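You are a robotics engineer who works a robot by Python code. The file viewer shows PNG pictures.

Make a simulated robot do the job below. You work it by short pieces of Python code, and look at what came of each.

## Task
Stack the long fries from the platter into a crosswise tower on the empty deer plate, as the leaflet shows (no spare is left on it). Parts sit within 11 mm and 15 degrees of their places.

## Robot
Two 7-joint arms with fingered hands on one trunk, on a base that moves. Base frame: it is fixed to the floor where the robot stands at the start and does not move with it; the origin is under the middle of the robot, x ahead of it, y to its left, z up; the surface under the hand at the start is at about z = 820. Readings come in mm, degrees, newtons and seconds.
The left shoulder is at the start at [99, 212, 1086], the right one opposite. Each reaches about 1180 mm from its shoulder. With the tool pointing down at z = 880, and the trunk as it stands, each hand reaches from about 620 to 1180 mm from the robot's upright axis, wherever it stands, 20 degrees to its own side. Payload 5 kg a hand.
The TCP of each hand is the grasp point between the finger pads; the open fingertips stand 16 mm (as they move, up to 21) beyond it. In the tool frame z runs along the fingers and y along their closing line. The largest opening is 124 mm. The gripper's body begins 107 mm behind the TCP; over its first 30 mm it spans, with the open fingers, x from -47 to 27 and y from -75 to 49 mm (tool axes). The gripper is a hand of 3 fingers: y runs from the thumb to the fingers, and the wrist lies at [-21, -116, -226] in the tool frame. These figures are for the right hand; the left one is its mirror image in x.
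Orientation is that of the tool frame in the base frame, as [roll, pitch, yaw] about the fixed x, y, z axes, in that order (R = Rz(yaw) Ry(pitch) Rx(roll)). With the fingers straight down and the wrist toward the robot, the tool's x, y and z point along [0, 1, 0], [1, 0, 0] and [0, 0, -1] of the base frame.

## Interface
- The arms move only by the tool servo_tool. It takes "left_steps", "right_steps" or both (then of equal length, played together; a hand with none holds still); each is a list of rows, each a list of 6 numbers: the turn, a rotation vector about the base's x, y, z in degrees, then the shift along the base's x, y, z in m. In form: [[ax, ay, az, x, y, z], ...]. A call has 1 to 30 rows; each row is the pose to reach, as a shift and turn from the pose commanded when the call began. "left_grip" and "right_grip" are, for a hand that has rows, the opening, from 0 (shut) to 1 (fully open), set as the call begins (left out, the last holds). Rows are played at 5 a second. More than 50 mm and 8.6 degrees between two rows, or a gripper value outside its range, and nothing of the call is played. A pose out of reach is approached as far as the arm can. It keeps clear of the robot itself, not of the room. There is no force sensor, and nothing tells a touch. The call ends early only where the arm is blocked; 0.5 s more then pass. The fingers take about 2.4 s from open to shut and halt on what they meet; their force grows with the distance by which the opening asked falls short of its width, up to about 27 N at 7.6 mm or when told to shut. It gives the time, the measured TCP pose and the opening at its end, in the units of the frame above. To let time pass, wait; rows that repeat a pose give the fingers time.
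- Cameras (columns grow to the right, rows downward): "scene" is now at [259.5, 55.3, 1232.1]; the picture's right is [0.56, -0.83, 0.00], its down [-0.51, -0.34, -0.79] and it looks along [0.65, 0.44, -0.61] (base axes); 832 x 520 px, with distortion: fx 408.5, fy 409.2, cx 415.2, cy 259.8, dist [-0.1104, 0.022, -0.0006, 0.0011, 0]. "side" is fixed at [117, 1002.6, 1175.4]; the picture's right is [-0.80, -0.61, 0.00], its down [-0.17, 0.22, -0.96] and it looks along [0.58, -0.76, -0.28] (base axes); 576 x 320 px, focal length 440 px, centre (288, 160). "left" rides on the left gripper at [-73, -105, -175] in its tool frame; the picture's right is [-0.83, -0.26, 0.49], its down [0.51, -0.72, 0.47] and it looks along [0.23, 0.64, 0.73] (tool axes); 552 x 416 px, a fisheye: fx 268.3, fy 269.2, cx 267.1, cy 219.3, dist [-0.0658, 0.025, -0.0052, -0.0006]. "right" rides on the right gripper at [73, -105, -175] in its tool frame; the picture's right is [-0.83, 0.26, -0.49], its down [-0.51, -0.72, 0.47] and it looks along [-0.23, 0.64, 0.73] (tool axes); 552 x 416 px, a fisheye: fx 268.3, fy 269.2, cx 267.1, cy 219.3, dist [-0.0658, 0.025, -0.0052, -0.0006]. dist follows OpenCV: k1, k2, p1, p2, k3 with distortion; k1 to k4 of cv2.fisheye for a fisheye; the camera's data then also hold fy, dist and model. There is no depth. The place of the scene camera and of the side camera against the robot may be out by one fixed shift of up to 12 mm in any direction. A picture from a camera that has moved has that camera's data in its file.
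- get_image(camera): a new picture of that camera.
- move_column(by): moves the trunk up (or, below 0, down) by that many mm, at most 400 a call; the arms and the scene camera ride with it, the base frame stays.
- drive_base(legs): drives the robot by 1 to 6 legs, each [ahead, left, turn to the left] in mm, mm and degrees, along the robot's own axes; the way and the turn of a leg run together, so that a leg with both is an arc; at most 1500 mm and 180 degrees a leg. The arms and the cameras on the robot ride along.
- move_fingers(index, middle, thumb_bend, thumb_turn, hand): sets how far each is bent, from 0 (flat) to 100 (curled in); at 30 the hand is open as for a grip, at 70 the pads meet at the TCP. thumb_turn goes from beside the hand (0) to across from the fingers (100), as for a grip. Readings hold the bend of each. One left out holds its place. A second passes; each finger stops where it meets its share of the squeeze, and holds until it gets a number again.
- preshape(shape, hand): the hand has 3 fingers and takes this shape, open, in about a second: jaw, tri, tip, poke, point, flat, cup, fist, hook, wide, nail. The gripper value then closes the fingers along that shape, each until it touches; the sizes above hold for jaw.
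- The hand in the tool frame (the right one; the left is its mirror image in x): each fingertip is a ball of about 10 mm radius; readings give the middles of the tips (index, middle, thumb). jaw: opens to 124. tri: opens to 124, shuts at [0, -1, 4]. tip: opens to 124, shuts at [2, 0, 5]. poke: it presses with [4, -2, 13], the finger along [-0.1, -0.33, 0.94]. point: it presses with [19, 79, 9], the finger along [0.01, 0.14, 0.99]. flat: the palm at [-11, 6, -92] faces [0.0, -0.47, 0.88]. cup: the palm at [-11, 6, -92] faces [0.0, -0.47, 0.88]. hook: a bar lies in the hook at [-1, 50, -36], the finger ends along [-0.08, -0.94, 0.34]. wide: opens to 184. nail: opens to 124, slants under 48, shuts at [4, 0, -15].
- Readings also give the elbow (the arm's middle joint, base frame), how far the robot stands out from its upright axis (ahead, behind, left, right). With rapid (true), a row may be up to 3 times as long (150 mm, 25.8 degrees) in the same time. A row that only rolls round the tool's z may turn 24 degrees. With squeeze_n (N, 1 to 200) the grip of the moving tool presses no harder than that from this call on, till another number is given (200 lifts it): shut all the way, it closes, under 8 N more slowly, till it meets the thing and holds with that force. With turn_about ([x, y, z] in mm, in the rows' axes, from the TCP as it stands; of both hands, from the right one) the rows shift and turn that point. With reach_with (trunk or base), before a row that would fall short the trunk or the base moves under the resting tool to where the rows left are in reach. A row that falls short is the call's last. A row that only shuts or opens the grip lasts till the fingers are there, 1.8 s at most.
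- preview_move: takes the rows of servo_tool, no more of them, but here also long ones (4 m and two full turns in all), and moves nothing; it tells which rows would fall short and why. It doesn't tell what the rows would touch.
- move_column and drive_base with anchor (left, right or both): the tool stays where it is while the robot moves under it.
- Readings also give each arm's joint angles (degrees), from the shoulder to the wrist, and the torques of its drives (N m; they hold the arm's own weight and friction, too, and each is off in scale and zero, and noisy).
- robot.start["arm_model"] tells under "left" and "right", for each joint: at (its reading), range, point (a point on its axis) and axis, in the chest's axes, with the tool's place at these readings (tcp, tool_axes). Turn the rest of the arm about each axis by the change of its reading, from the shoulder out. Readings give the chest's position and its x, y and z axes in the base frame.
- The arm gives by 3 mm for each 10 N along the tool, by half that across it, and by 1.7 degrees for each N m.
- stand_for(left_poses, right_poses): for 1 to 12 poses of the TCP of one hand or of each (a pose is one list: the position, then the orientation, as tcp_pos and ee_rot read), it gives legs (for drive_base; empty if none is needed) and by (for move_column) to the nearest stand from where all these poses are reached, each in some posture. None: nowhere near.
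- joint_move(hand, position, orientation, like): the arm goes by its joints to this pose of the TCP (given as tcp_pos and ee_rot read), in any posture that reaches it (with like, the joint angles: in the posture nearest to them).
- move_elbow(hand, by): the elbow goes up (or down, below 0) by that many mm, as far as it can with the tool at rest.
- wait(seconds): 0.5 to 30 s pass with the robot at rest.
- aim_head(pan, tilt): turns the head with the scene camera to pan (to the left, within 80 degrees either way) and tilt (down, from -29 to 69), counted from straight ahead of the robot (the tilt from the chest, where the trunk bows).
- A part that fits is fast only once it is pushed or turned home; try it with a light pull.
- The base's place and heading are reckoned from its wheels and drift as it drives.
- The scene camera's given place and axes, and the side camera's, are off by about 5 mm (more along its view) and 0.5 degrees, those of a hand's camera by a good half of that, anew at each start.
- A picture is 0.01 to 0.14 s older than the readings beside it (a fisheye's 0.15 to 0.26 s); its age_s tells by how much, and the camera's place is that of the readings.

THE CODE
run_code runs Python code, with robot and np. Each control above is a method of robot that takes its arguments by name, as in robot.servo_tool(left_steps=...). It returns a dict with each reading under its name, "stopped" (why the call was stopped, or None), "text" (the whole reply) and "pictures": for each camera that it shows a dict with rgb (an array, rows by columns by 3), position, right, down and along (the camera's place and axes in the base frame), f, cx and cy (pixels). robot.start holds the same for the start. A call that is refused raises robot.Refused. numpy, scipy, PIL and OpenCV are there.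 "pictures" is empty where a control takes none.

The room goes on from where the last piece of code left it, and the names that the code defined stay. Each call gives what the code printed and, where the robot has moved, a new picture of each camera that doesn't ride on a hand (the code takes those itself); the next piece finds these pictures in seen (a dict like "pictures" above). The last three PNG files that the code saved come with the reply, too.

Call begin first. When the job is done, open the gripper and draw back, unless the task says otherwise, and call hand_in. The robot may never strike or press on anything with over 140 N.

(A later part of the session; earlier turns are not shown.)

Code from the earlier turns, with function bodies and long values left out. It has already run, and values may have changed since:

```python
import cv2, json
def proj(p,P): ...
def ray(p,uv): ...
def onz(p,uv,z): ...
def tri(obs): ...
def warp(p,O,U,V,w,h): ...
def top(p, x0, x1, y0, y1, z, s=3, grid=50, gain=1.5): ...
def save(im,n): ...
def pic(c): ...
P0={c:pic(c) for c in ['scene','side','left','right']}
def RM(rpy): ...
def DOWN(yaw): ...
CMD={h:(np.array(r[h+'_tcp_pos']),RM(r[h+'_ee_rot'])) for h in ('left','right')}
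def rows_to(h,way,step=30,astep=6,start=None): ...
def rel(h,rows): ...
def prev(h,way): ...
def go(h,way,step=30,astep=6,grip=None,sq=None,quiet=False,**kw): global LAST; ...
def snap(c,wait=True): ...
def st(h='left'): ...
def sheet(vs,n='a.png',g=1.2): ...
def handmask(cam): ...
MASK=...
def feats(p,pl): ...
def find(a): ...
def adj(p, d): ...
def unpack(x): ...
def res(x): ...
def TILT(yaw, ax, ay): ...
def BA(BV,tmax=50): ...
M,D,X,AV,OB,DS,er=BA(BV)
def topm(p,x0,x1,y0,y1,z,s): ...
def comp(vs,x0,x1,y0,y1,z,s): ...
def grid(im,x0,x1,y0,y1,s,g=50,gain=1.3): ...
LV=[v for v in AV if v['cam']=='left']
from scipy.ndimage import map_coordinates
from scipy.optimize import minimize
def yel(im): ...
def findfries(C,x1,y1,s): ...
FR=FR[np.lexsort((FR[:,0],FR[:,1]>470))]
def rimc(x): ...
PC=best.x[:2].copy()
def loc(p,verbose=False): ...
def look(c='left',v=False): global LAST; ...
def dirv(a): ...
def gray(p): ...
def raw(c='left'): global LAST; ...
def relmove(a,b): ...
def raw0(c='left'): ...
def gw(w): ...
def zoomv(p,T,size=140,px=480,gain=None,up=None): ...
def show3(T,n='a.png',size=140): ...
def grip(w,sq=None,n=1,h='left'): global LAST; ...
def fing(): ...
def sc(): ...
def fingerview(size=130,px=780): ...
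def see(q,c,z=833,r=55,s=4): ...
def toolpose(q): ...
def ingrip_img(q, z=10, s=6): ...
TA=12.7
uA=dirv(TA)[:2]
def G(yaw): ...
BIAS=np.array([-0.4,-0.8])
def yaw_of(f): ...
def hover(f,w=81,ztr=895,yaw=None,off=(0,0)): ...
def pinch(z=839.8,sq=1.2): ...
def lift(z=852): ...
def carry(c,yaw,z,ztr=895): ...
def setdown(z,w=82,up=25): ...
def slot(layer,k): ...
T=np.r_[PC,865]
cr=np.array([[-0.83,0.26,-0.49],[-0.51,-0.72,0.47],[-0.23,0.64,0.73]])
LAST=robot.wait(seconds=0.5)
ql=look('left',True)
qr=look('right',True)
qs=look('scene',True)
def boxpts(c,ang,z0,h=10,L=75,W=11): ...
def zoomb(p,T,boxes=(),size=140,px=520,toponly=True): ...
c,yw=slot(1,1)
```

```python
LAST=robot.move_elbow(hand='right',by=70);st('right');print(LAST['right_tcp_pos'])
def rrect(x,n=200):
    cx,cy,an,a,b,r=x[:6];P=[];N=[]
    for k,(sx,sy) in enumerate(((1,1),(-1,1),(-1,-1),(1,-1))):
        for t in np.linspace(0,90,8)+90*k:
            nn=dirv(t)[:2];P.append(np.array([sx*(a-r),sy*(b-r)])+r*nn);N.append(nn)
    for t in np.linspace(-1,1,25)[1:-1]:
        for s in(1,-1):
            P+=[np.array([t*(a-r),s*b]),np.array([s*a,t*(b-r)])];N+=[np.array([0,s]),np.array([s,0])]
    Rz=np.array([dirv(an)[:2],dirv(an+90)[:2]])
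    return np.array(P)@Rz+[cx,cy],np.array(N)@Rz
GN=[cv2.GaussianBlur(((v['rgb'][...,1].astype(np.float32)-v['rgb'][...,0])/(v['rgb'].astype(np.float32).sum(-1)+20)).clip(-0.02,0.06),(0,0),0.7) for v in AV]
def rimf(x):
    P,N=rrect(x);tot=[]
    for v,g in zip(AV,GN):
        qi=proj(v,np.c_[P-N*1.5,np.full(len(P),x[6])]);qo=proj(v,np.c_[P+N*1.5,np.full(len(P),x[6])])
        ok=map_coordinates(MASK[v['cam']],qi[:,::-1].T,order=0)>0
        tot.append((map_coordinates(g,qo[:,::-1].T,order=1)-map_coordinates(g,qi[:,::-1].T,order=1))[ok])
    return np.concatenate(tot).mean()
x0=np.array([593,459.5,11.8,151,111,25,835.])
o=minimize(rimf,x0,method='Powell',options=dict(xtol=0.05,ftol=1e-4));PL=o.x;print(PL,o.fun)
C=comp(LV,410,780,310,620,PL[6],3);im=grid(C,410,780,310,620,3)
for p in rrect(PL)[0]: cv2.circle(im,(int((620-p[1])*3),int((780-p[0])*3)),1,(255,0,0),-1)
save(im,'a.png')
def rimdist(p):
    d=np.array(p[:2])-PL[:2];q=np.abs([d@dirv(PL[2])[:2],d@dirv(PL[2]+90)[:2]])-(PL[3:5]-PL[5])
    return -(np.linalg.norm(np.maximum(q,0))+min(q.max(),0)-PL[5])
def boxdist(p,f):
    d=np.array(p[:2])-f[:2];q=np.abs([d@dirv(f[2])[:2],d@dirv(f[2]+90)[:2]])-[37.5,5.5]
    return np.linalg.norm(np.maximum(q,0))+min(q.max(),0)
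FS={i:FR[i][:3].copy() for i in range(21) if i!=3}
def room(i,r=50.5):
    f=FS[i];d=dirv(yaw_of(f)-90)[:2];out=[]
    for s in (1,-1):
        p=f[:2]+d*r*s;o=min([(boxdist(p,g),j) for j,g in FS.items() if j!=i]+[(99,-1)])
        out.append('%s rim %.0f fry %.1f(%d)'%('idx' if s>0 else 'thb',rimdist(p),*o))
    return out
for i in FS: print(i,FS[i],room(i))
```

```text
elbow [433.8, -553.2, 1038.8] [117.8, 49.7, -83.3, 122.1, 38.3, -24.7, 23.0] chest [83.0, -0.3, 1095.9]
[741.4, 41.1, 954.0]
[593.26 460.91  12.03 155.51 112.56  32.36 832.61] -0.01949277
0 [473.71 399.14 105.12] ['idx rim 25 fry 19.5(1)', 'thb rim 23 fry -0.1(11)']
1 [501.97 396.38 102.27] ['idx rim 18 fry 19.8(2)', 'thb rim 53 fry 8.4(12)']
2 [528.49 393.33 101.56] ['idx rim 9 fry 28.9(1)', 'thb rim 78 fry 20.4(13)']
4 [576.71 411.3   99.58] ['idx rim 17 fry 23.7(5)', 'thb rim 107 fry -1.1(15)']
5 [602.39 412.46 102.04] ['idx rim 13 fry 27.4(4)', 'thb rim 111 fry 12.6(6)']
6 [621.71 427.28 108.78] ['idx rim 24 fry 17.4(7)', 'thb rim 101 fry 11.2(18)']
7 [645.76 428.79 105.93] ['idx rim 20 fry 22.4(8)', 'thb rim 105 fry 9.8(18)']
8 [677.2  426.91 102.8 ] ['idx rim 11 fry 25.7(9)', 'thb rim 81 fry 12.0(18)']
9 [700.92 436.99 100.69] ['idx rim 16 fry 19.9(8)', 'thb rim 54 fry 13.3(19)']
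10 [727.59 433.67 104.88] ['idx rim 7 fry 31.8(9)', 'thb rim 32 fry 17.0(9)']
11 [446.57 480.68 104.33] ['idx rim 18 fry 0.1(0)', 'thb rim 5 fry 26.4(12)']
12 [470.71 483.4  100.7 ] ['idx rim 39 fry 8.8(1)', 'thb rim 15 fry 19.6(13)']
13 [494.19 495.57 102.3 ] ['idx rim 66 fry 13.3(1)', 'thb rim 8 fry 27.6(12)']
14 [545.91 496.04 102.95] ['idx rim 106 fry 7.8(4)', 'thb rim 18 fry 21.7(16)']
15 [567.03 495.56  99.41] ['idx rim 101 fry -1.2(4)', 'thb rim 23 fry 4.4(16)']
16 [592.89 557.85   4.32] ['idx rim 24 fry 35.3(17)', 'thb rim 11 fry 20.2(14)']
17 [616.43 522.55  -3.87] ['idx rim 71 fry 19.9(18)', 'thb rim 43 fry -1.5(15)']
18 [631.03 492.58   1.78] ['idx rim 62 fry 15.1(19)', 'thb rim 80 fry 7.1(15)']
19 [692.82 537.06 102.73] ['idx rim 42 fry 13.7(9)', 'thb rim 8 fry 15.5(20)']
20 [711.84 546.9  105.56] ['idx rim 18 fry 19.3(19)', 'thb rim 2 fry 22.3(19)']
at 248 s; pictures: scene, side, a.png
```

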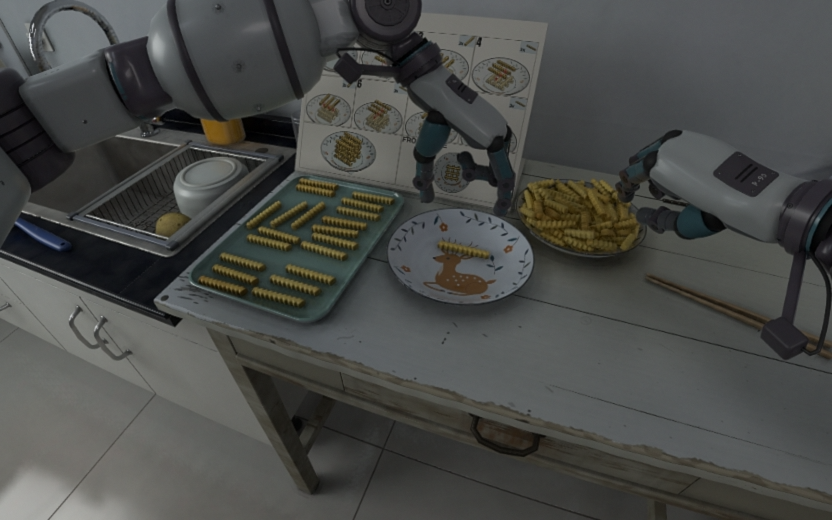

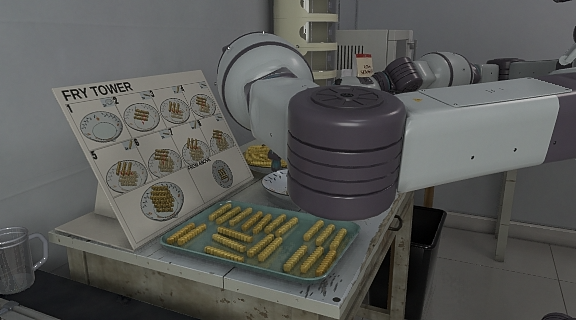

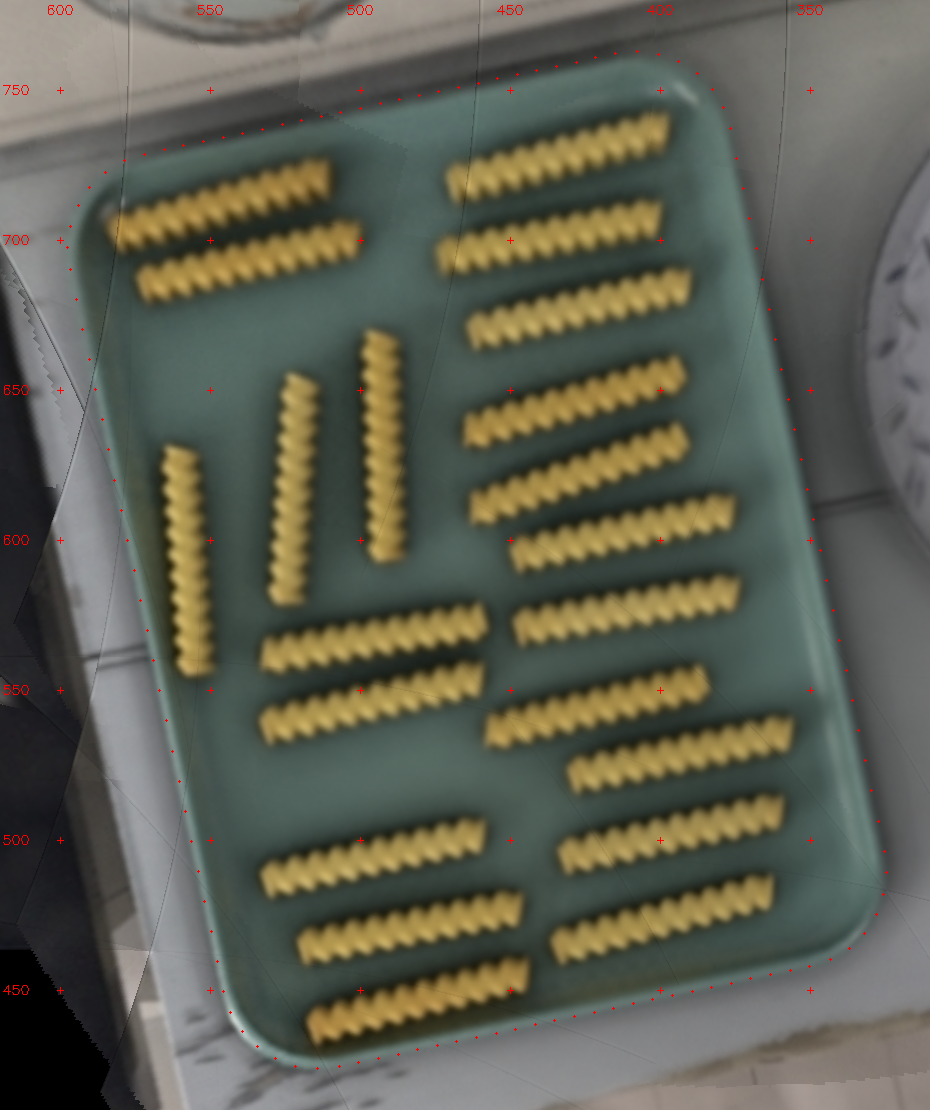

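```python
H=9.5
PLACED={(1,1):3}
def zrel(layer,k): return 844.2+(0.6 if (layer==1 and k) else 0)+(layer-1)*H
def ztr_(layer): return max(895,zrel(layer,0)+28)
def igpair(ims,n='b.png'):
    im=np.clip(np.vstack([ingrip_img(a)[60:240] for a in ims])*1.3,0,255).astype(np.uint8)
    for k in range(len(ims)): cv2.line(im,(0,90+180*k),(660,90+180*k),(255,0,0),1)
    save(im,n)
def cycle(i,layer,k,w=80,off=(0,0),dz=0,already=False):
    f=FS[i];print('fry',i,'->',layer,k,room(i))
    if not already: hover(f,w=w,ztr=ztr_(layer),off=off)
    w1=pinch()
    if not 69<w1<76.5: print('odd width');return False
    w2=lift()
    if w2<69 or w1-w2>2.2: print('slipping');return False
    a=raw0();c,yw=slot(layer,k);z=zrel(layer,k)+dz
    w3=carry(c,yw,z,ztr_(layer))
    if w3<67: print('lost');return False
    b=raw0();setdown(z);igpair([a,b]);PLACED[(layer,k)]=i;del FS[i];return True
def tower(layer,n='a.png',pose=None):
    c,yw=slot(layer,0);z=zrel(layer,0)
    d=dirv(yw)[:2]*35+dirv(yw+90)[:2]*15
    go('left',[((*CMD['left'][0][:2],z+45),None,20),((*(PC+d),z+55),G(yw))],quiet=True)
    ql=look('left');qr=look('right');qs=look('scene')
    B=[boxpts(slot(l,k)[0],slot(l,k)[1]+90,828.5+(l-1)*H,h=H-0.5) for (l,k) in PLACED if l==layer]
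    save(np.hstack([zoomb(q,np.r_[PC,828+layer*H*0.75],B,125) for q in (ql,qs,qr)]),n)
    return ql,qs,qr
if cycle(6,1,0): Q=tower(1)
else: show3(np.r_[CMD['left'][0][:2],835])
```

```text
fry 6 -> 1 0 ['idx rim 24 fry 17.4(7)', 'thb rim 101 fry 11.2(18)']
  pinch z 841.7 open 80.4 -> 71.1 [-0.1, 44.7, 5.3] [0.4, -48.8, 3.2] 254.3
  lifted w 71.1 255.4
  over [660.6, 232.5, 848.4] w 71.1 258.5
  down [661.9, 229.9, 845.6] w 71.1 259.3
at 265 s; pictures: scene, side, b.png, a.png
```

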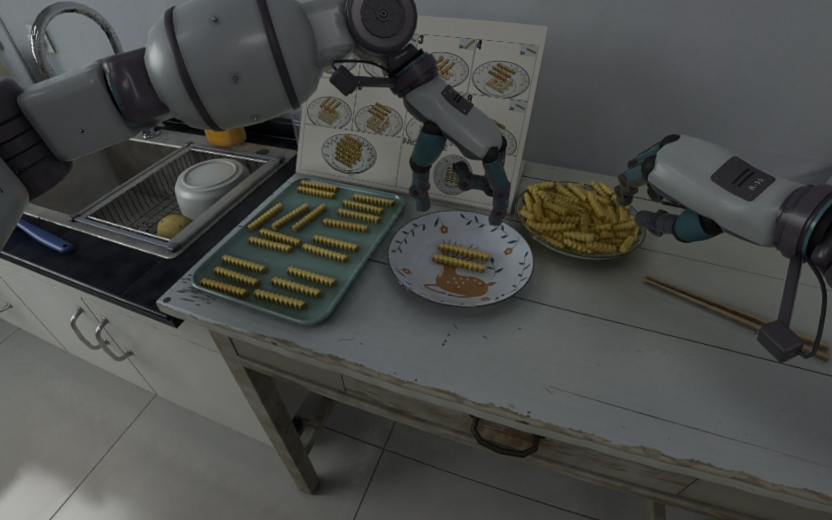

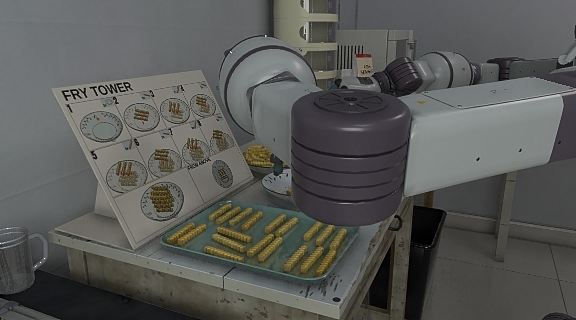

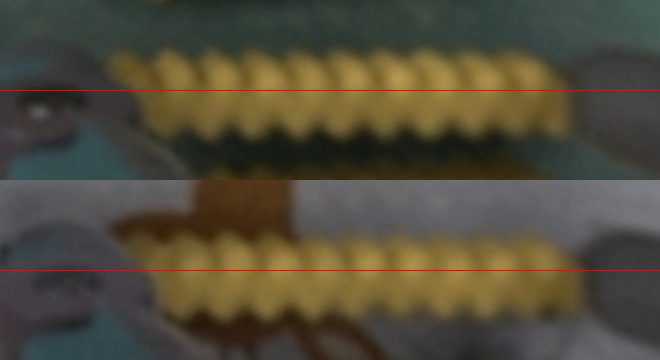

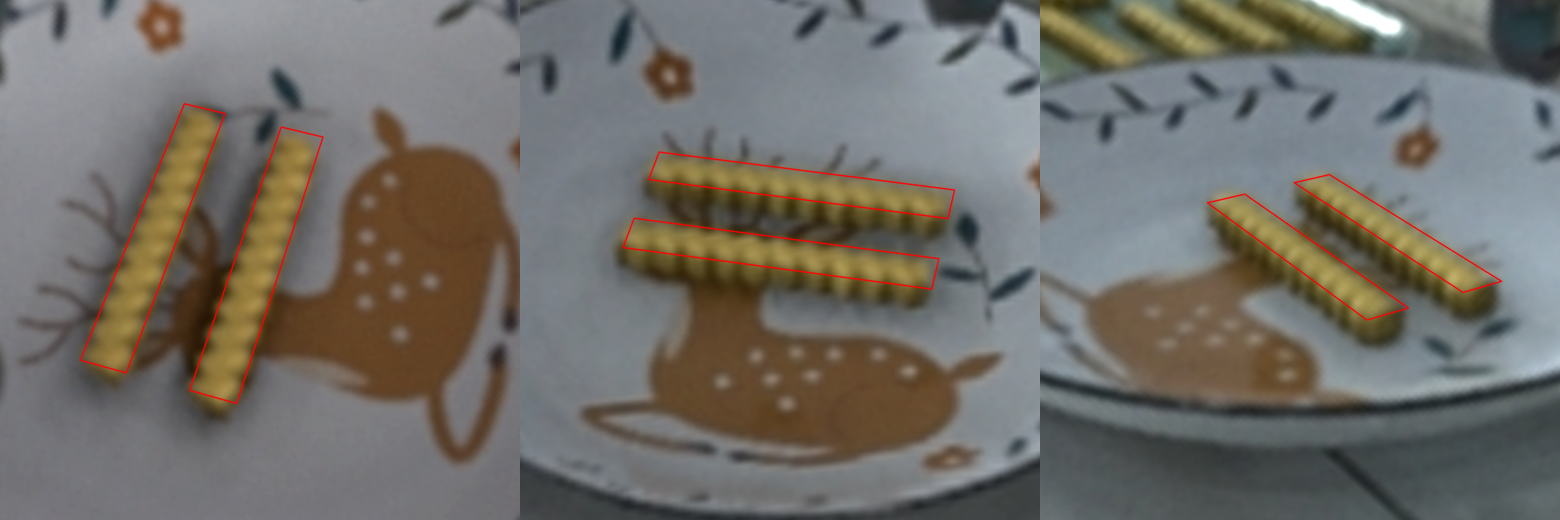

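```python
def carry(c,yaw,z,ztr=895):
    p=CMD['left'][0];c=np.array(c)+BIAS+dirv(yaw-90)[:2]*1.3
    go('left',[((p[0],p[1],ztr),None,20),((c[0],c[1],ztr),G(yaw),35),((c[0],c[1],z+12),None,15),((c[0],c[1],z+5),None,4)],astep=8,quiet=True)
    w=LAST['left_gripper_width'];print('  over',LAST['left_tcp_pos'],'w',w,LAST['clock']);return w
if cycle(9,1,-1): Q=tower(1)
else: show3(np.r_[CMD['left'][0][:2],835])
st()
```

```text
fry 9 -> 1 -1 ['idx rim 16 fry 19.9(8)', 'thb rim 54 fry 13.3(19)']
  pinch z 840.1 open 80.0 -> 71.0 [-0.2, 45.8, 4.7] [0.3, -48.3, 2.9] 270.8
  lifted w 70.7 271.7
  over [636.6, 223.1, 850.8] w 70.7 275.1
  down [635.6, 223.8, 845.8] w 70.7 276.1
  elbow [329.6, 630.8, 1053.1] [115.3, 64.9, -72.1, 106.2, 111.1, -68.9, -39.2] chest [81.8, 0.5, 1099.8]
at 282 s; pictures: scene, side, b.png, a.png
```

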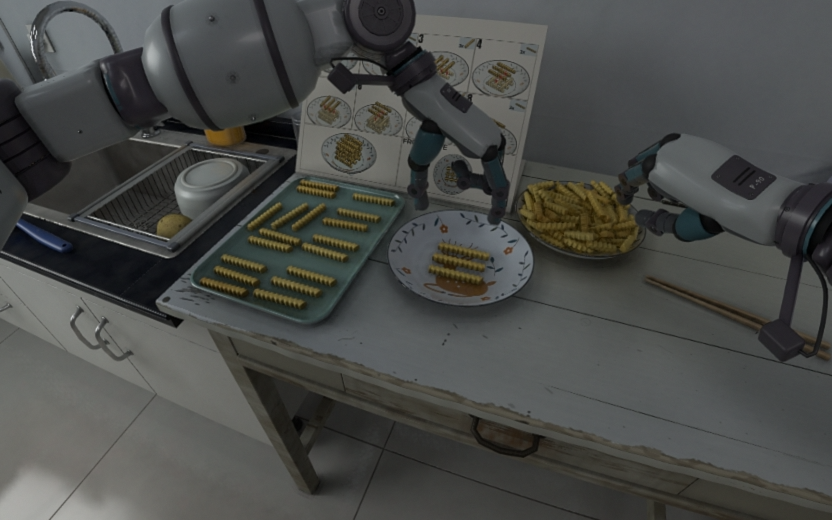

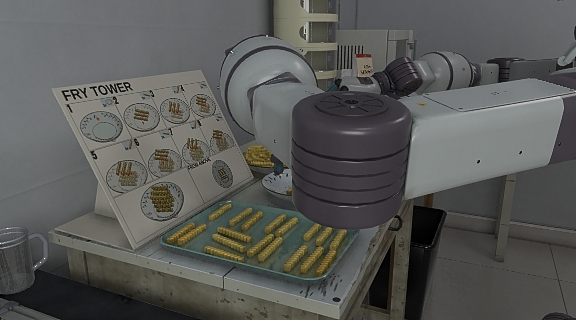

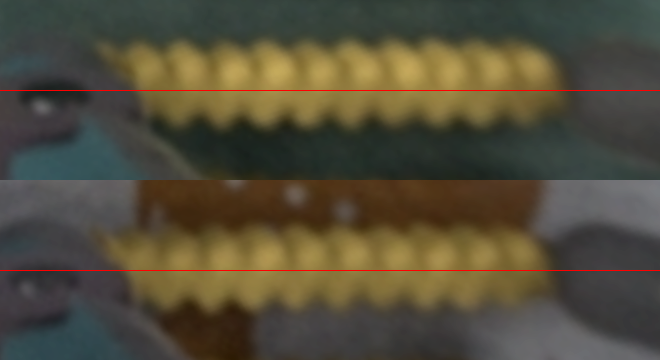

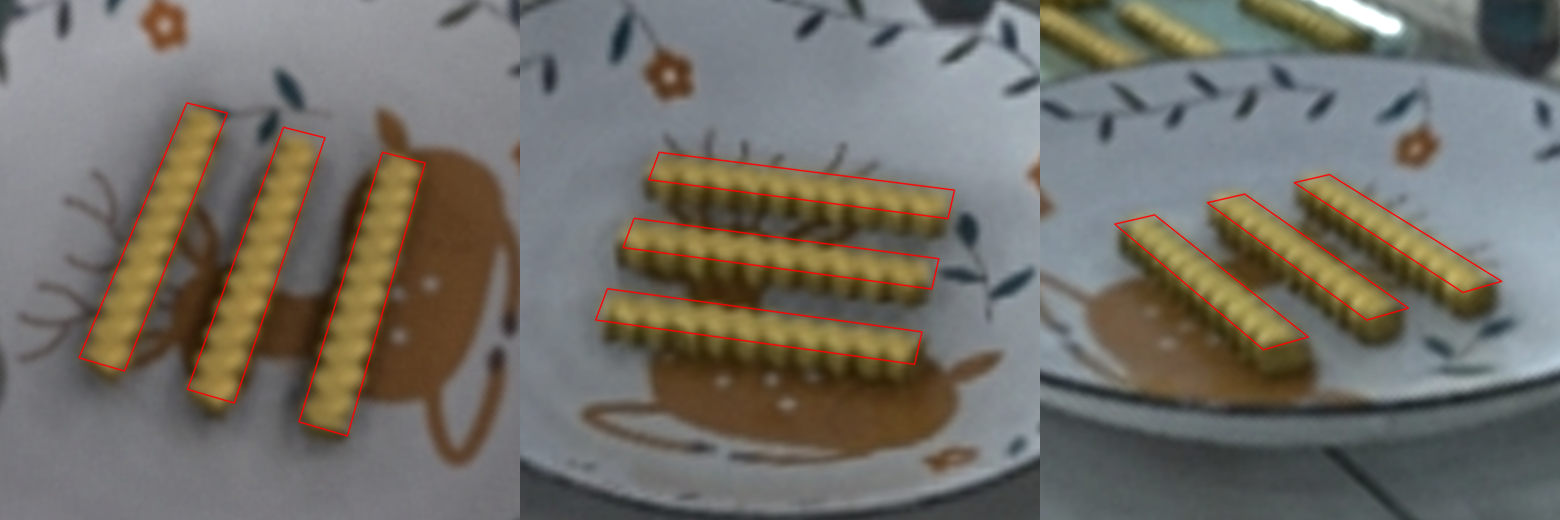

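```python
H=9.0
go('left',[((640,430,900),G(15))]);st();t0=LAST['clock']
c,yw=slot(2,-1)
print(prev('left',[((*c,900),G(yw)),((*c,860),None)])['text'][:300])
go('left',[((*c,900),G(yw),35),((*c,872),None,15),((*c,865),None,4)],astep=8);st();print(LAST['clock']-t0)
q=look('left',True);print(q['rot_t'].as_euler('xyz',degrees=True))
show3((PC[0],PC[1],845),'a.png',160)
```

```text
left [640.4, 430.5, 898.7] [178.9, 0.1, 14.9] err [ 0.4  0.5 -1.3] w 80.8
  elbow [208.9, 681.5, 1069.7] [109.0, 80.4, -67.1, 102.3, 119.9, -74.4, -56.5] chest [81.4, -0.5, 1103.7]
every row is in reach
left fingertips at the last pose, as now bent (base frame): [[717.0, 217.0, 856.0], [658.0, 217.0, 917.0], [615.0, 194.0, 856.0]]
left [668.1, 205.9, 864.4] [178.8, -0.1, 102.8] err [ 1.8  0.7 -0.6] w 80.8
  elbow [369.5, 604.6, 1045.9] [114.6, 59.1, -77.8, 131.1, 49.4, -90.9, 81.6] chest [81.5, 1.0, 1104.2]
3.3999999999999773
loc n 247 228 d [-0.04 -0.07 -0.07  0.72  0.78  0.76] tcp [667.95 205.73 863.07]
[178.78  -0.11 102.9 ]
at 288 s; pictures: scene, side, a.png
```

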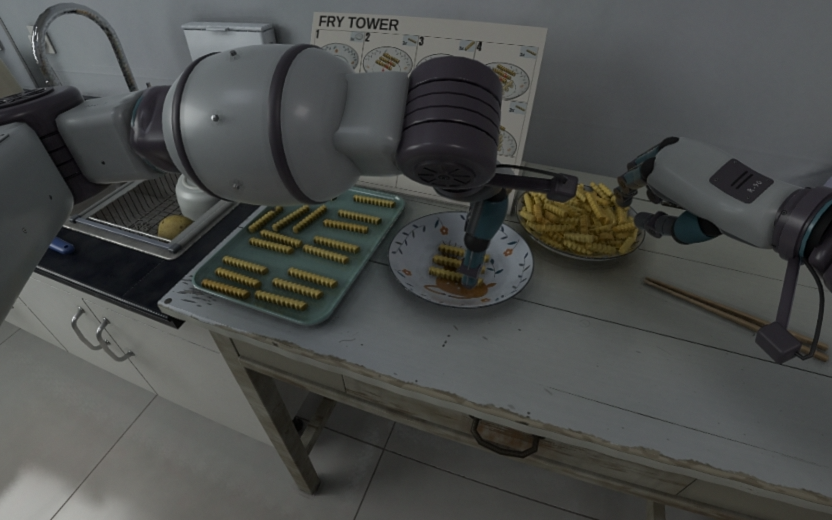

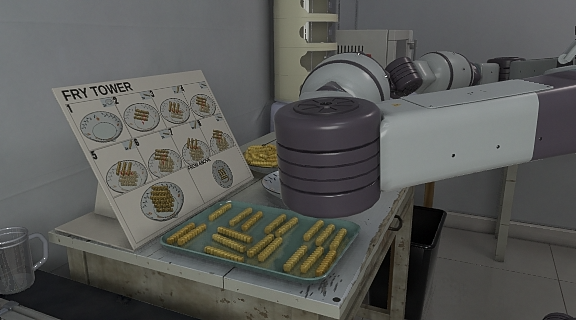

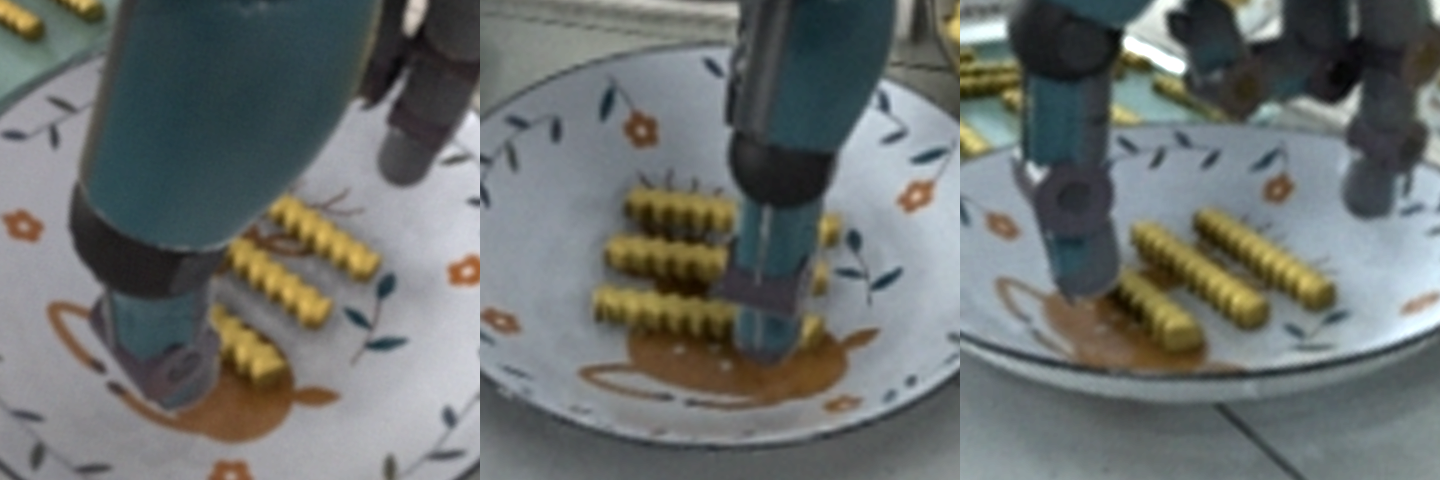

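```python
if cycle(7,2,1,w=79.5,off=dirv(yaw_of(FS[7])-90)[:2]*0.8): Q=tower(2)
else: show3(np.r_[CMD['left'][0][:2],835])
st()
```

```text
fry 7 -> 2 1 ['idx rim 20 fry 22.4(8)', 'thb rim 105 fry 9.8(18)']
  pinch z 842.1 open 78.7 -> 70.6 [-0.2, 45.3, 5.2] [0.2, -47.5, 2.9] 295.4
  lifted w 70.8 296.5
  over [656.3, 256.5, 859.3] w 70.7 300.5
  down [656.7, 255.4, 853.0] w 70.7 301.4
  elbow [308.2, 639.9, 1070.6] [117.5, 68.0, -74.5, 134.3, 56.2, -89.2, 76.2] chest [80.8, 0.7, 1101.9]
at 307 s; pictures: scene, side, b.png, a.png
```

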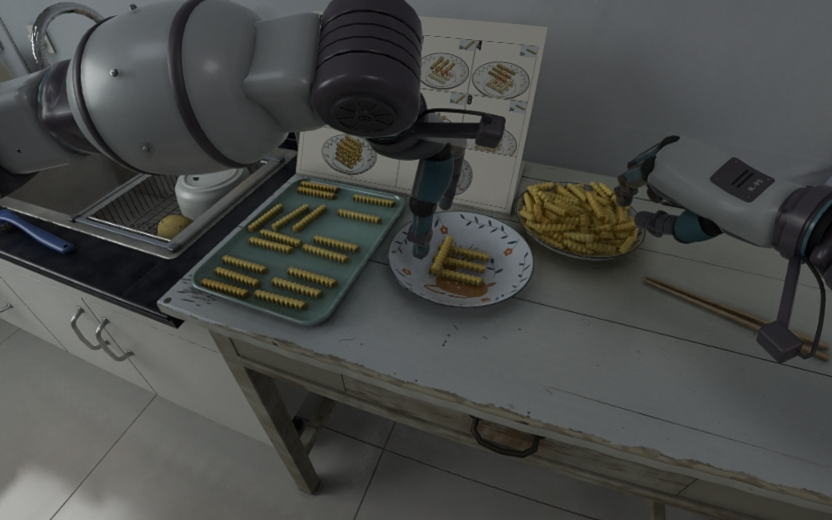

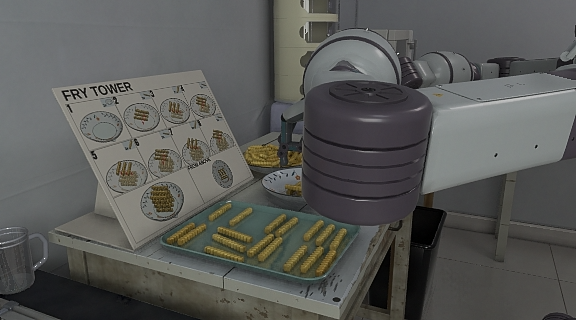

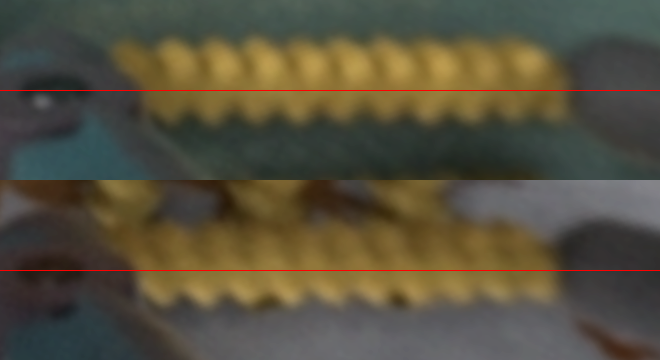

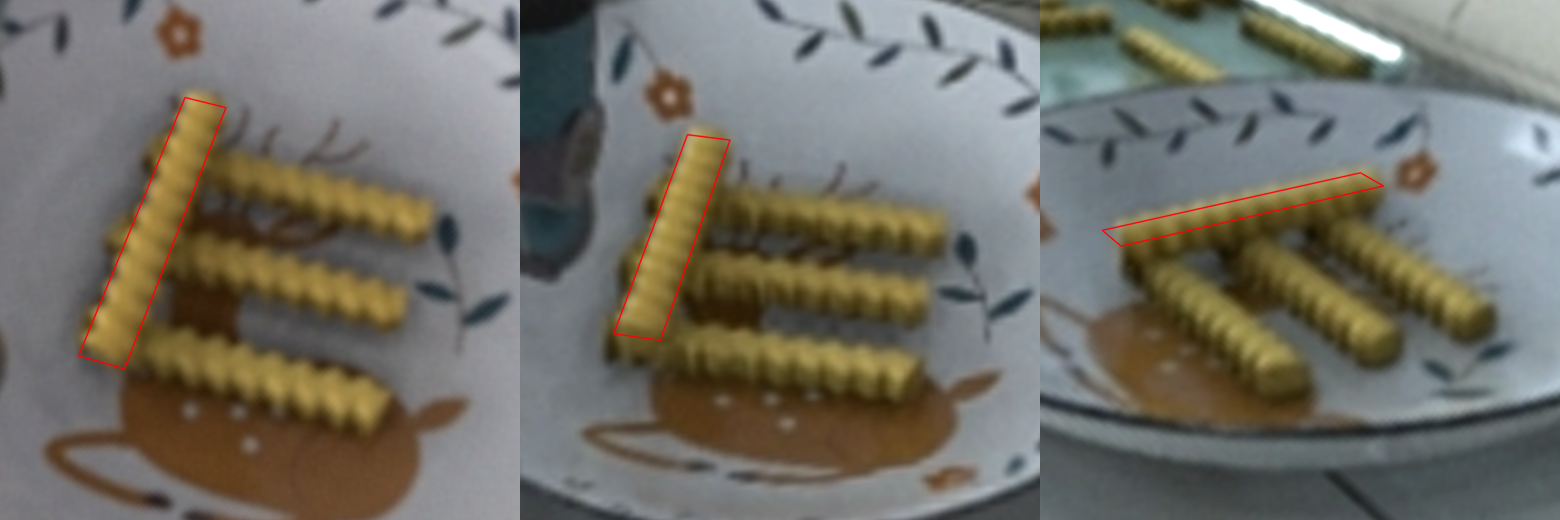

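```python
def carry(c,yaw,z,ztr=895):
    p=CMD['left'][0];c=np.array(c)+BIAS+dirv(yaw-90)[:2]*(1.3 if yaw<50 else -0.2)
    go('left',[((p[0],p[1],ztr),None,20),((c[0],c[1],ztr),G(yaw),35),((c[0],c[1],z+12),None,15),((c[0],c[1],z+5),None,4)],astep=8,quiet=True)
    w=LAST['left_gripper_width'];print('  over',LAST['left_tcp_pos'],'w',w,LAST['clock']);return w
def zc(p): return float(np.interp(rimdist(p),[5,7,9,11,13,15],[843.8,842.8,841.5,839.8,838.2,837.6]))
def travel(pos,R,w=None,ztr=None):
    p=CMD['left'][0];ztr=max(ztr or 0,p[2],895 if p[1]<350 else 872)
    go('left',[((p[0],p[1],ztr),None,15),((pos[0],pos[1],max(ztr,pos[2])),R,35),(pos,None,20)],grip=None if w is None else gw(w),quiet=True)
def poke(p0,p1,finger,yaw,zmin=0):
    R=TILT(yaw,-1+(7.5 if finger=='idx' else -7.5),0);tip=R.apply([0,50,5] if finger=='idx' else [0,-51.2,3.8])
    p0=np.array(p0[:2]);p1=np.array(p1[:2]);n=int(np.ceil(np.linalg.norm(p1-p0)/2))
    W=[np.r_[p+BIAS,max(zc(p),zmin)]-tip for p in np.linspace(p0,p1,n+1)]
    travel(W[0]+[0,0,16],R,w=80)
    back=(p0-p1)/np.linalg.norm(p1-p0)
    go('left',[(W[0]+[0,0,6],None,5),(W[0],None,2)]+[(w,None,3) for w in W[1:]],quiet=True)
    e=np.array(LAST['left_tcp_pos'])-W[-1]
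    go('left',[(W[-1]+np.r_[back*2.5,1],None,3),(W[-1]+np.r_[back*2.5,20],None,8)],quiet=True)
    print('  poke end err',e)
def push_axis(i,sgn,disp,zmin=0,gap=12.5):
    f=FS[i];yw=yaw_of(f);d=dirv(yw-90)[:2]*sgn
    poke(f[:2]-d*(37.5+gap),f[:2]-d*(37.5+8.8-disp),'thb' if sgn>0 else 'idx',yw,zmin)
    FS[i]=np.r_[f[:2]+d*disp,f[2]]
def measure(i,show=None):
    f=FS[i];yw=yaw_of(f);c=f[:2]+dirv(yw)[:2]*38
    if c@uA>815: c=c-uA*(c@uA-815)
    travel(np.r_[c,900],G(yw),w=80)
    q=look('left');g=see(q,f)
    if show: 
        im=grid(comp([q],f[0]-110,f[0]+110,f[1]-130,f[1]+130,833,3),f[0]-110,f[0]+110,f[1]-130,f[1]+130,3)
        for j,h in list(FS.items())+[(-1,g)]:
            B=boxpts(h,h[2],0)[:4];cv2.polylines(im,[np.round(np.c_[(f[1]+130-B[:,1])*3,(f[0]+110-B[:,0])*3]).astype(np.int32)],True,(255,0,0) if j>=0 else (0,0,255),1)
        save(im,show)
    print('  seen',i,g,'was',f,'n',q['n'])
    if not(72<g[3]<80 and g[4]<13 and np.linalg.norm(g[:2]-f[:2])<12): raise RuntimeError('fry not seen whole')
    FS[i]=g[:3].copy();print('  ',room(i));return q
push_axis(5,-1,5)
q=measure(5,'a.png')
```

```text
poke end err [ 0.64  0.8  -1.13]
  seen 5 [576.67 411.7   99.76  76.13  10.3 ] was [601.34 417.35 102.04] n 127
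Traceback (most recent call last):
  File "code40", line 38, in <module>
    q=measure(5,'a.png')
  File "code40", line 35, in measure
    if not(72<g[3]<80 and g[4]<13 and np.linalg.norm(g[:2]-f[:2])<12): raise RuntimeError('fry not seen whole')
                                                                       ^^^^^^^^^^^^^^^^^^^^^^^^^^^^^^^^^^^^^^^^
RuntimeError: fry not seen whole
at 317 s; pictures: scene, side, a.png
```

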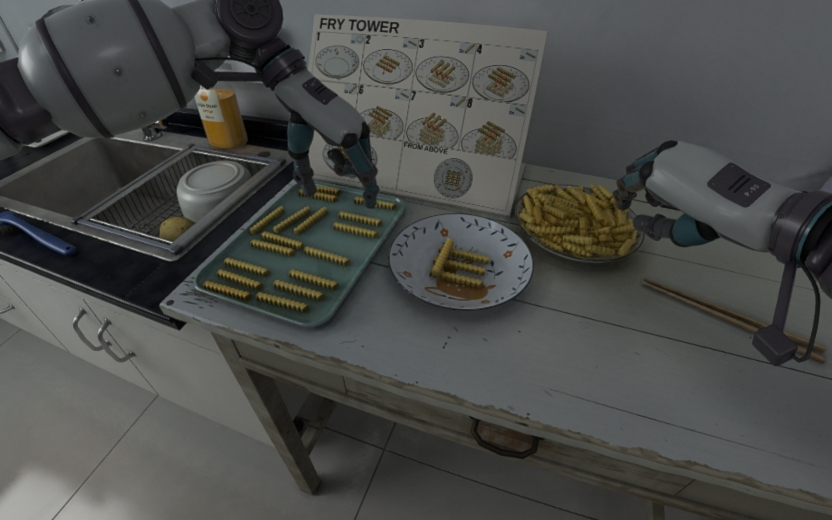

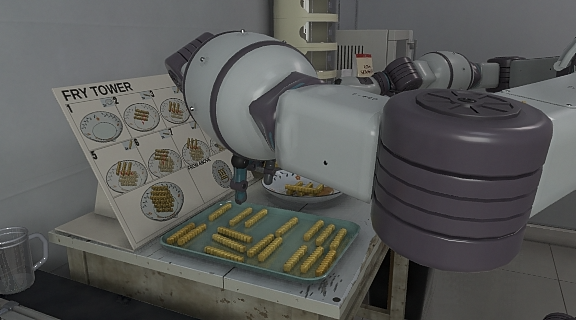

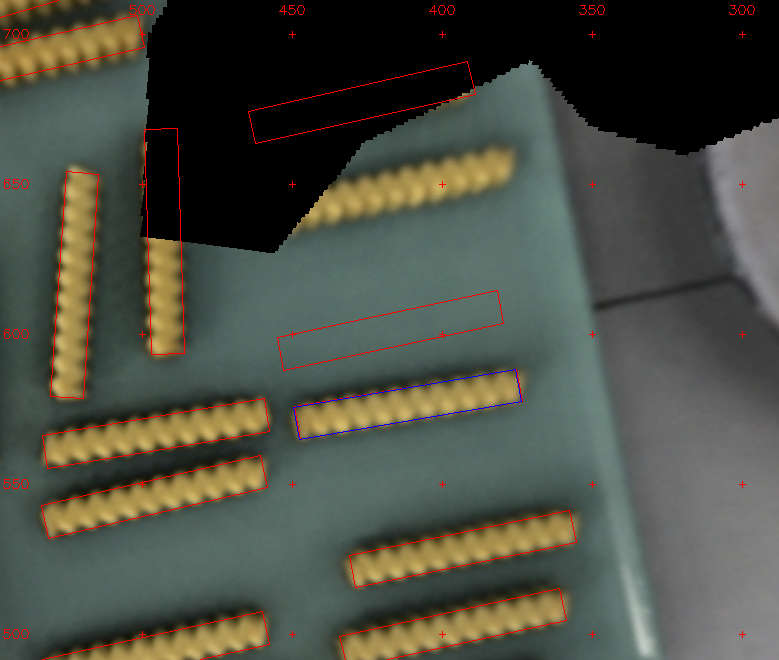

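```python
print(LAST['text'])
FS[5]=np.array([648,412,103.])
q=measure(5,'a.png')
show3(np.r_[FS[5][:2],832],'b.png',120)
```

```text
clock: 316.6
left_tcp_pos: [638.8, 428.2, 902.2]
left_ee_rot: [179.2, 0.0, 12.0]
left_gripper_width: 79.5
left_shape: tip
left_bend: [43.0, 93.0, 45.0, 99.0]
left_fingertips: [[0.2, 49.5, 4.9], [13.2, -5.1, -56.7], [-0.1, -52.0, 3.4]]
left_joint angles: [106.4, 79.6, -64.5, 102.2, 119.6, -76.0, -58.2]
left_joint torques: [26.14, 13.68, 14.64, 1.44, 0.32, 0.5, 0.28]
left_elbow: [214.0, 676.2, 1071.0]
right_tcp_pos: [741.5, 41.1, 954.0]
right_ee_rot: [142.1, 25.1, 150.1]
right_gripper_width: 11.0
right_shape: tip
right_bend: [64.0, 93.0, 66.0, 100.0]
right_fingertips: [[2.6, 16.5, 6.0], [-13.0, -4.9, -55.6], [0.2, -17.0, 3.0]]
right_joint angles: [116.0, 49.5, -83.5, 121.6, 37.0, -24.1, 23.2]
right_joint torques: [33.32, 0.25, 18.58, 1.95, -0.51, 1.07, 0.1]
right_elbow: [429.5, -549.2, 1045.3]
trunk travel left (down, up): [-286.0, 278.0]
robot x, y, heading: [1.5, -1.7, -0.0]
stands out: [761.0, 296.0, 755.0, 632.0]
chest position: [80.7, 0.4, 1107.9]
chest axes: [[0.8127, 0.0, -0.5827], [0.0, 1.0, 0.0], [0.5827, 0.0, 0.8127]]
head pan, tilt: [32.0, 41.9]
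  seen 5 [648.66 414.48 102.47  76.44  10.76] was [648. 412. 103.] n 116
   ['idx rim 5 fry 31.6(8)', 'thb rim 106 fry 23.5(18)']
at 318 s; pictures: scene, side, a.png, b.png
```

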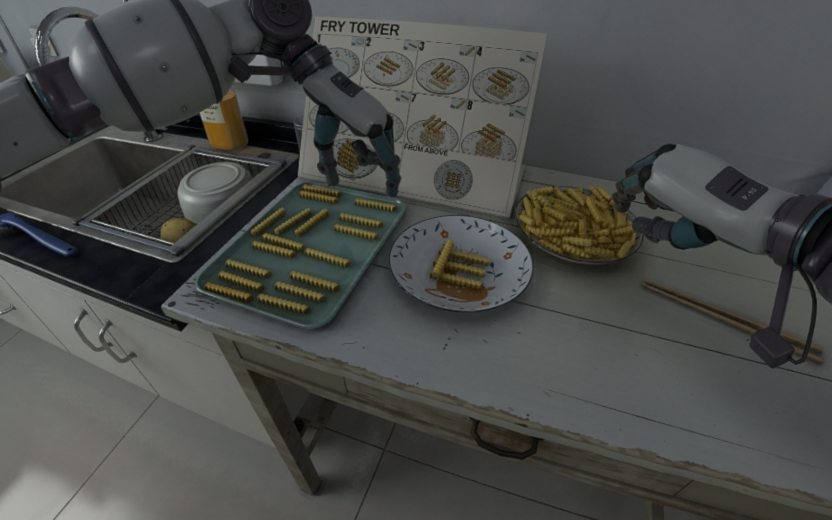

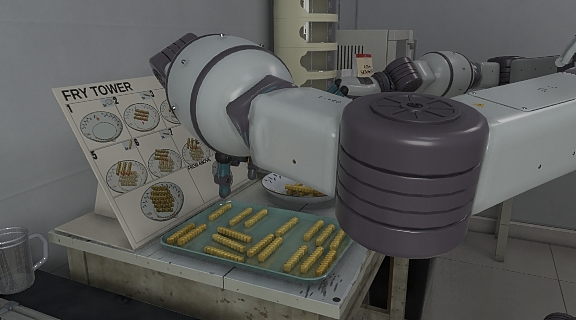

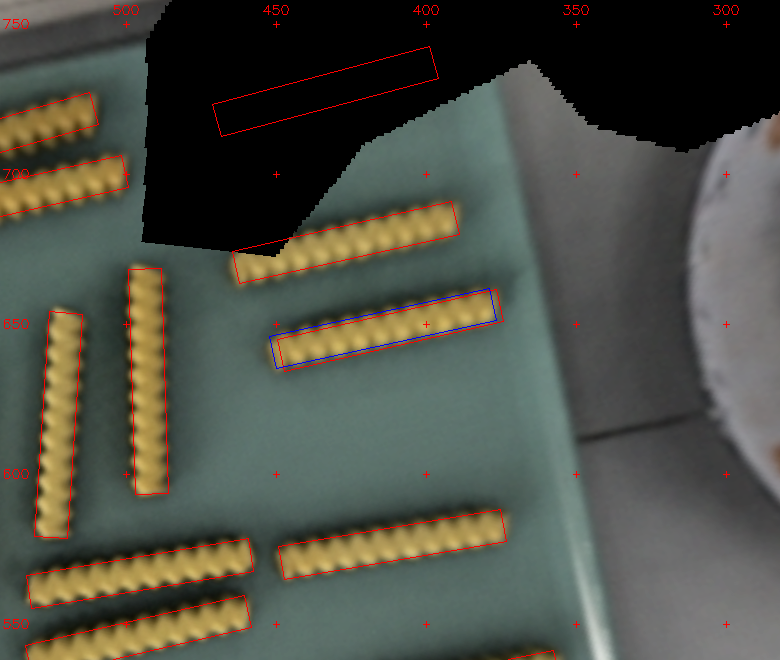

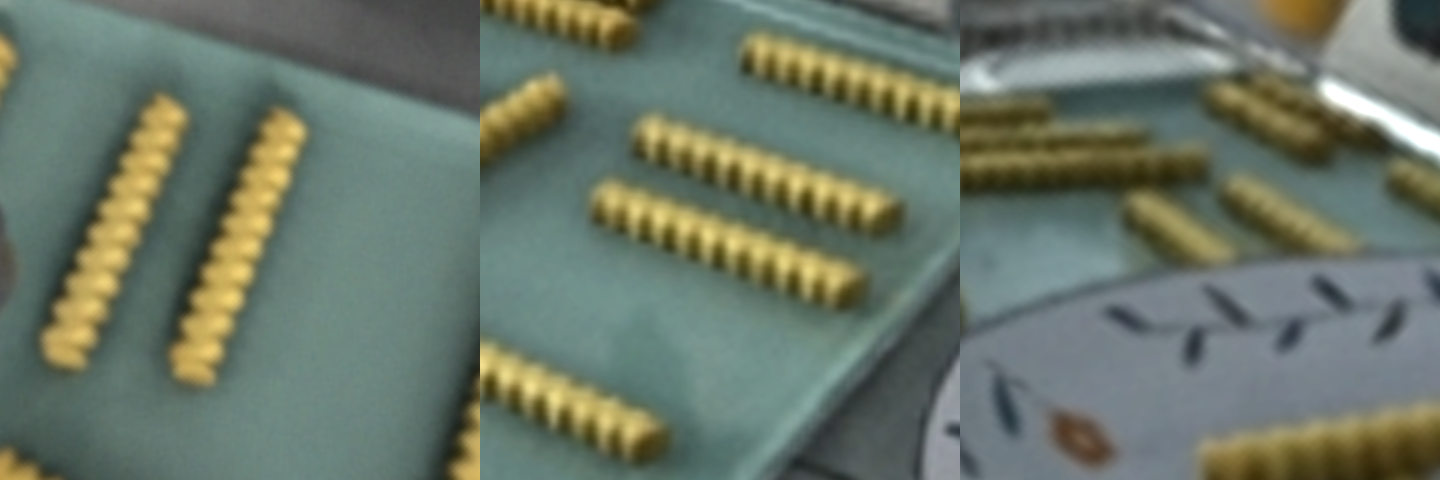

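```python
def poke(p0,p1,finger,yaw,zmin=0,film=None):
    R=TILT(yaw,-1+(7.5 if finger=='idx' else -7.5),0);tip=R.apply([0,50,5] if finger=='idx' else [0,-51.2,3.8])
    p0=np.array(p0[:2]);p1=np.array(p1[:2]);n=int(np.ceil(np.linalg.norm(p1-p0)/2))
    W=[np.r_[p+BIAS,max(zc(p),zmin)]-tip for p in np.linspace(p0,p1,n+1)]
    T=np.r_[p1+(p1-p0)/np.linalg.norm(p1-p0)*30,832];fl=[]
    def shot():
        if film: fl.append(np.vstack([zoomv(raw(),T,130,300),zoomv(sc(),T,130,300)]))
    travel(W[0]+[0,0,16],R,w=80);shot()
    back=(p0-p1)/np.linalg.norm(p1-p0)
    go('left',[(W[0]+[0,0,6],None,5),(W[0],None,2)],quiet=True);shot();e0=np.array(LAST['left_tcp_pos'])-W[0]
    go('left',[(w,None,3) for w in W[1:]],quiet=True);shot()
    e=np.array(LAST['left_tcp_pos'])-W[-1]
    go('left',[(W[-1]+np.r_[back*3,0],None,1.6)],quiet=True);shot()
    go('left',[(W[-1]+np.r_[back*3,20],None,6)],quiet=True);shot()
    print('  poke err',e0,e)
    if film: save(np.hstack(fl),film)
def push_axis(i,sgn,disp,zmin=0,gap=12.5,film='b.png'):
    f=FS[i];yw=yaw_of(f);d=dirv(yw-90)[:2]*sgn
    poke(f[:2]-d*(37.5+gap),f[:2]-d*(37.5+8.8-disp),'thb' if sgn>0 else 'idx',yw,zmin,film)
    FS[i]=np.r_[f[:2]+d*disp,f[2]]
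push_axis(5,-1,11)
q=measure(5,'a.png')
```

```text
poke err [ 1.35 -0.31  1.58] [ 1.03 -0.67  0.67]
  seen 5 [645.47 428.74 102.3   76.77  10.61] was [646.28 425.22 102.47] n 120
   ['idx rim 20 fry 25.8(8)', 'thb rim 104 fry 9.1(18)']
at 329 s; pictures: scene, side, b.png, a.png
```

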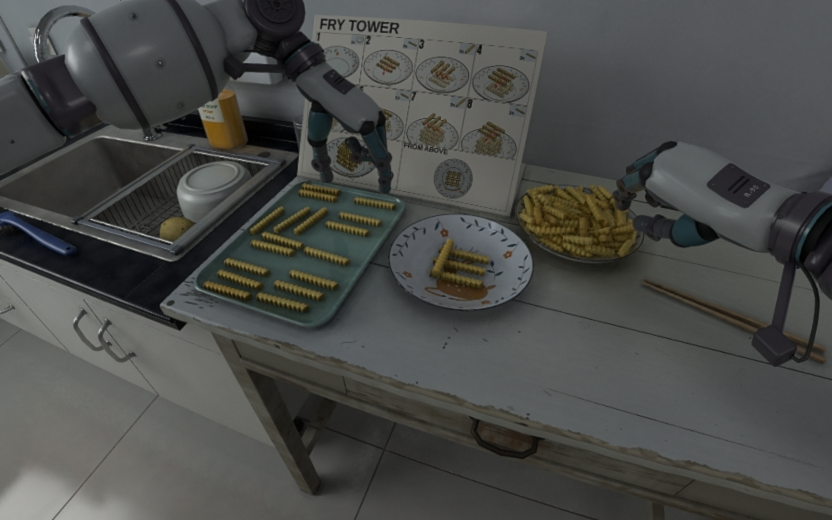

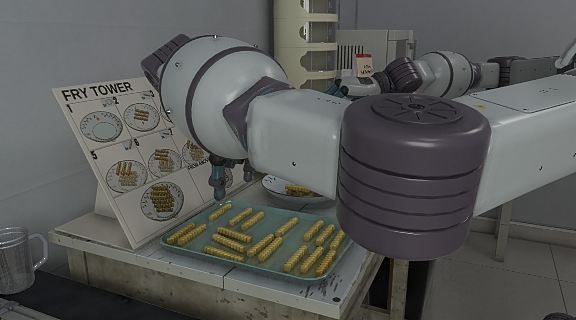

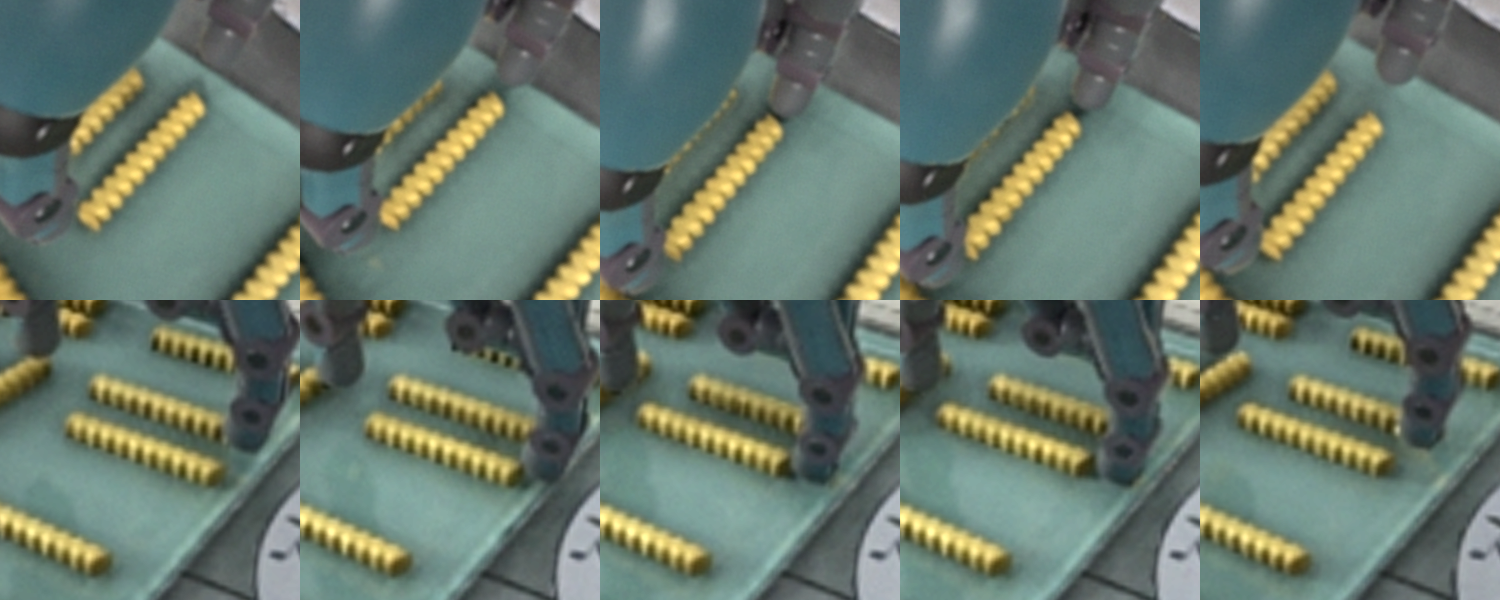

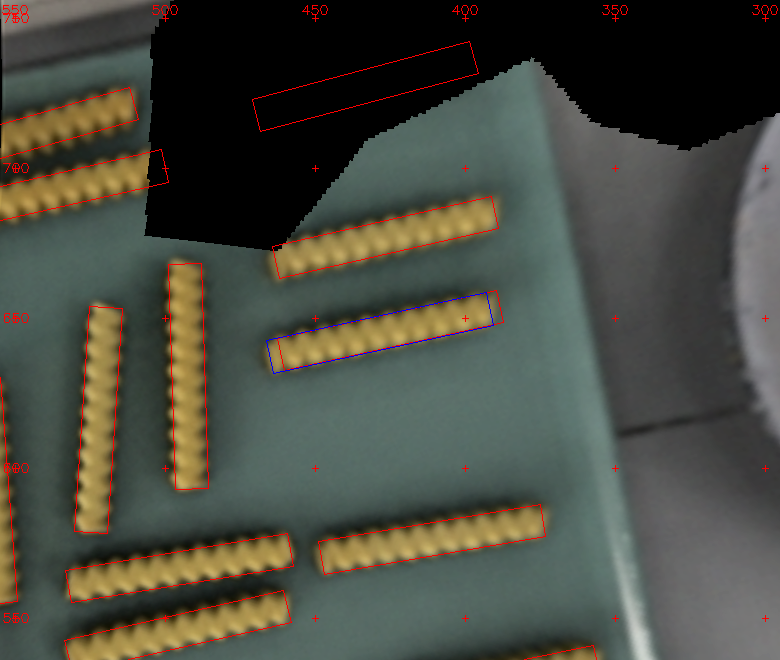

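```python
def push_axis(i,sgn,disp,zmin=0,gap=12.5,film=None):
    f=FS[i];yw=yaw_of(f);d=dirv(yw-90)[:2]*sgn
    poke(f[:2]-d*(37.5+gap),f[:2]-d*(37.5+10.8-disp),'thb' if sgn>0 else 'idx',yw,zmin,film)
    FS[i]=np.r_[f[:2]+d*disp,f[2]]
def run(i,layer,k,**kw):
    global Q
    if cycle(i,layer,k,**kw): Q=tower(layer);return True
    show3(np.r_[CMD['left'][0][:2],835]);return False
run(5,2,0,w=79,off=dirv(yaw_of(FS[5])-90)[:2]*1.2)
```

```text
fry 5 -> 2 0 ['idx rim 20 fry 25.8(8)', 'thb rim 104 fry 9.1(18)']
  pinch z 841.4 open 79.1 -> 71.3 [0.4, 45.9, 4.9] [-0.1, -46.7, 3.4] 333.7
  lifted w 71.2 334.8
  over [661.4, 230.8, 857.9] w 71.1 338.9
  down [661.0, 230.0, 854.3] w 70.9 339.8
at 345 s; pictures: scene, side, b.png, a.png
```

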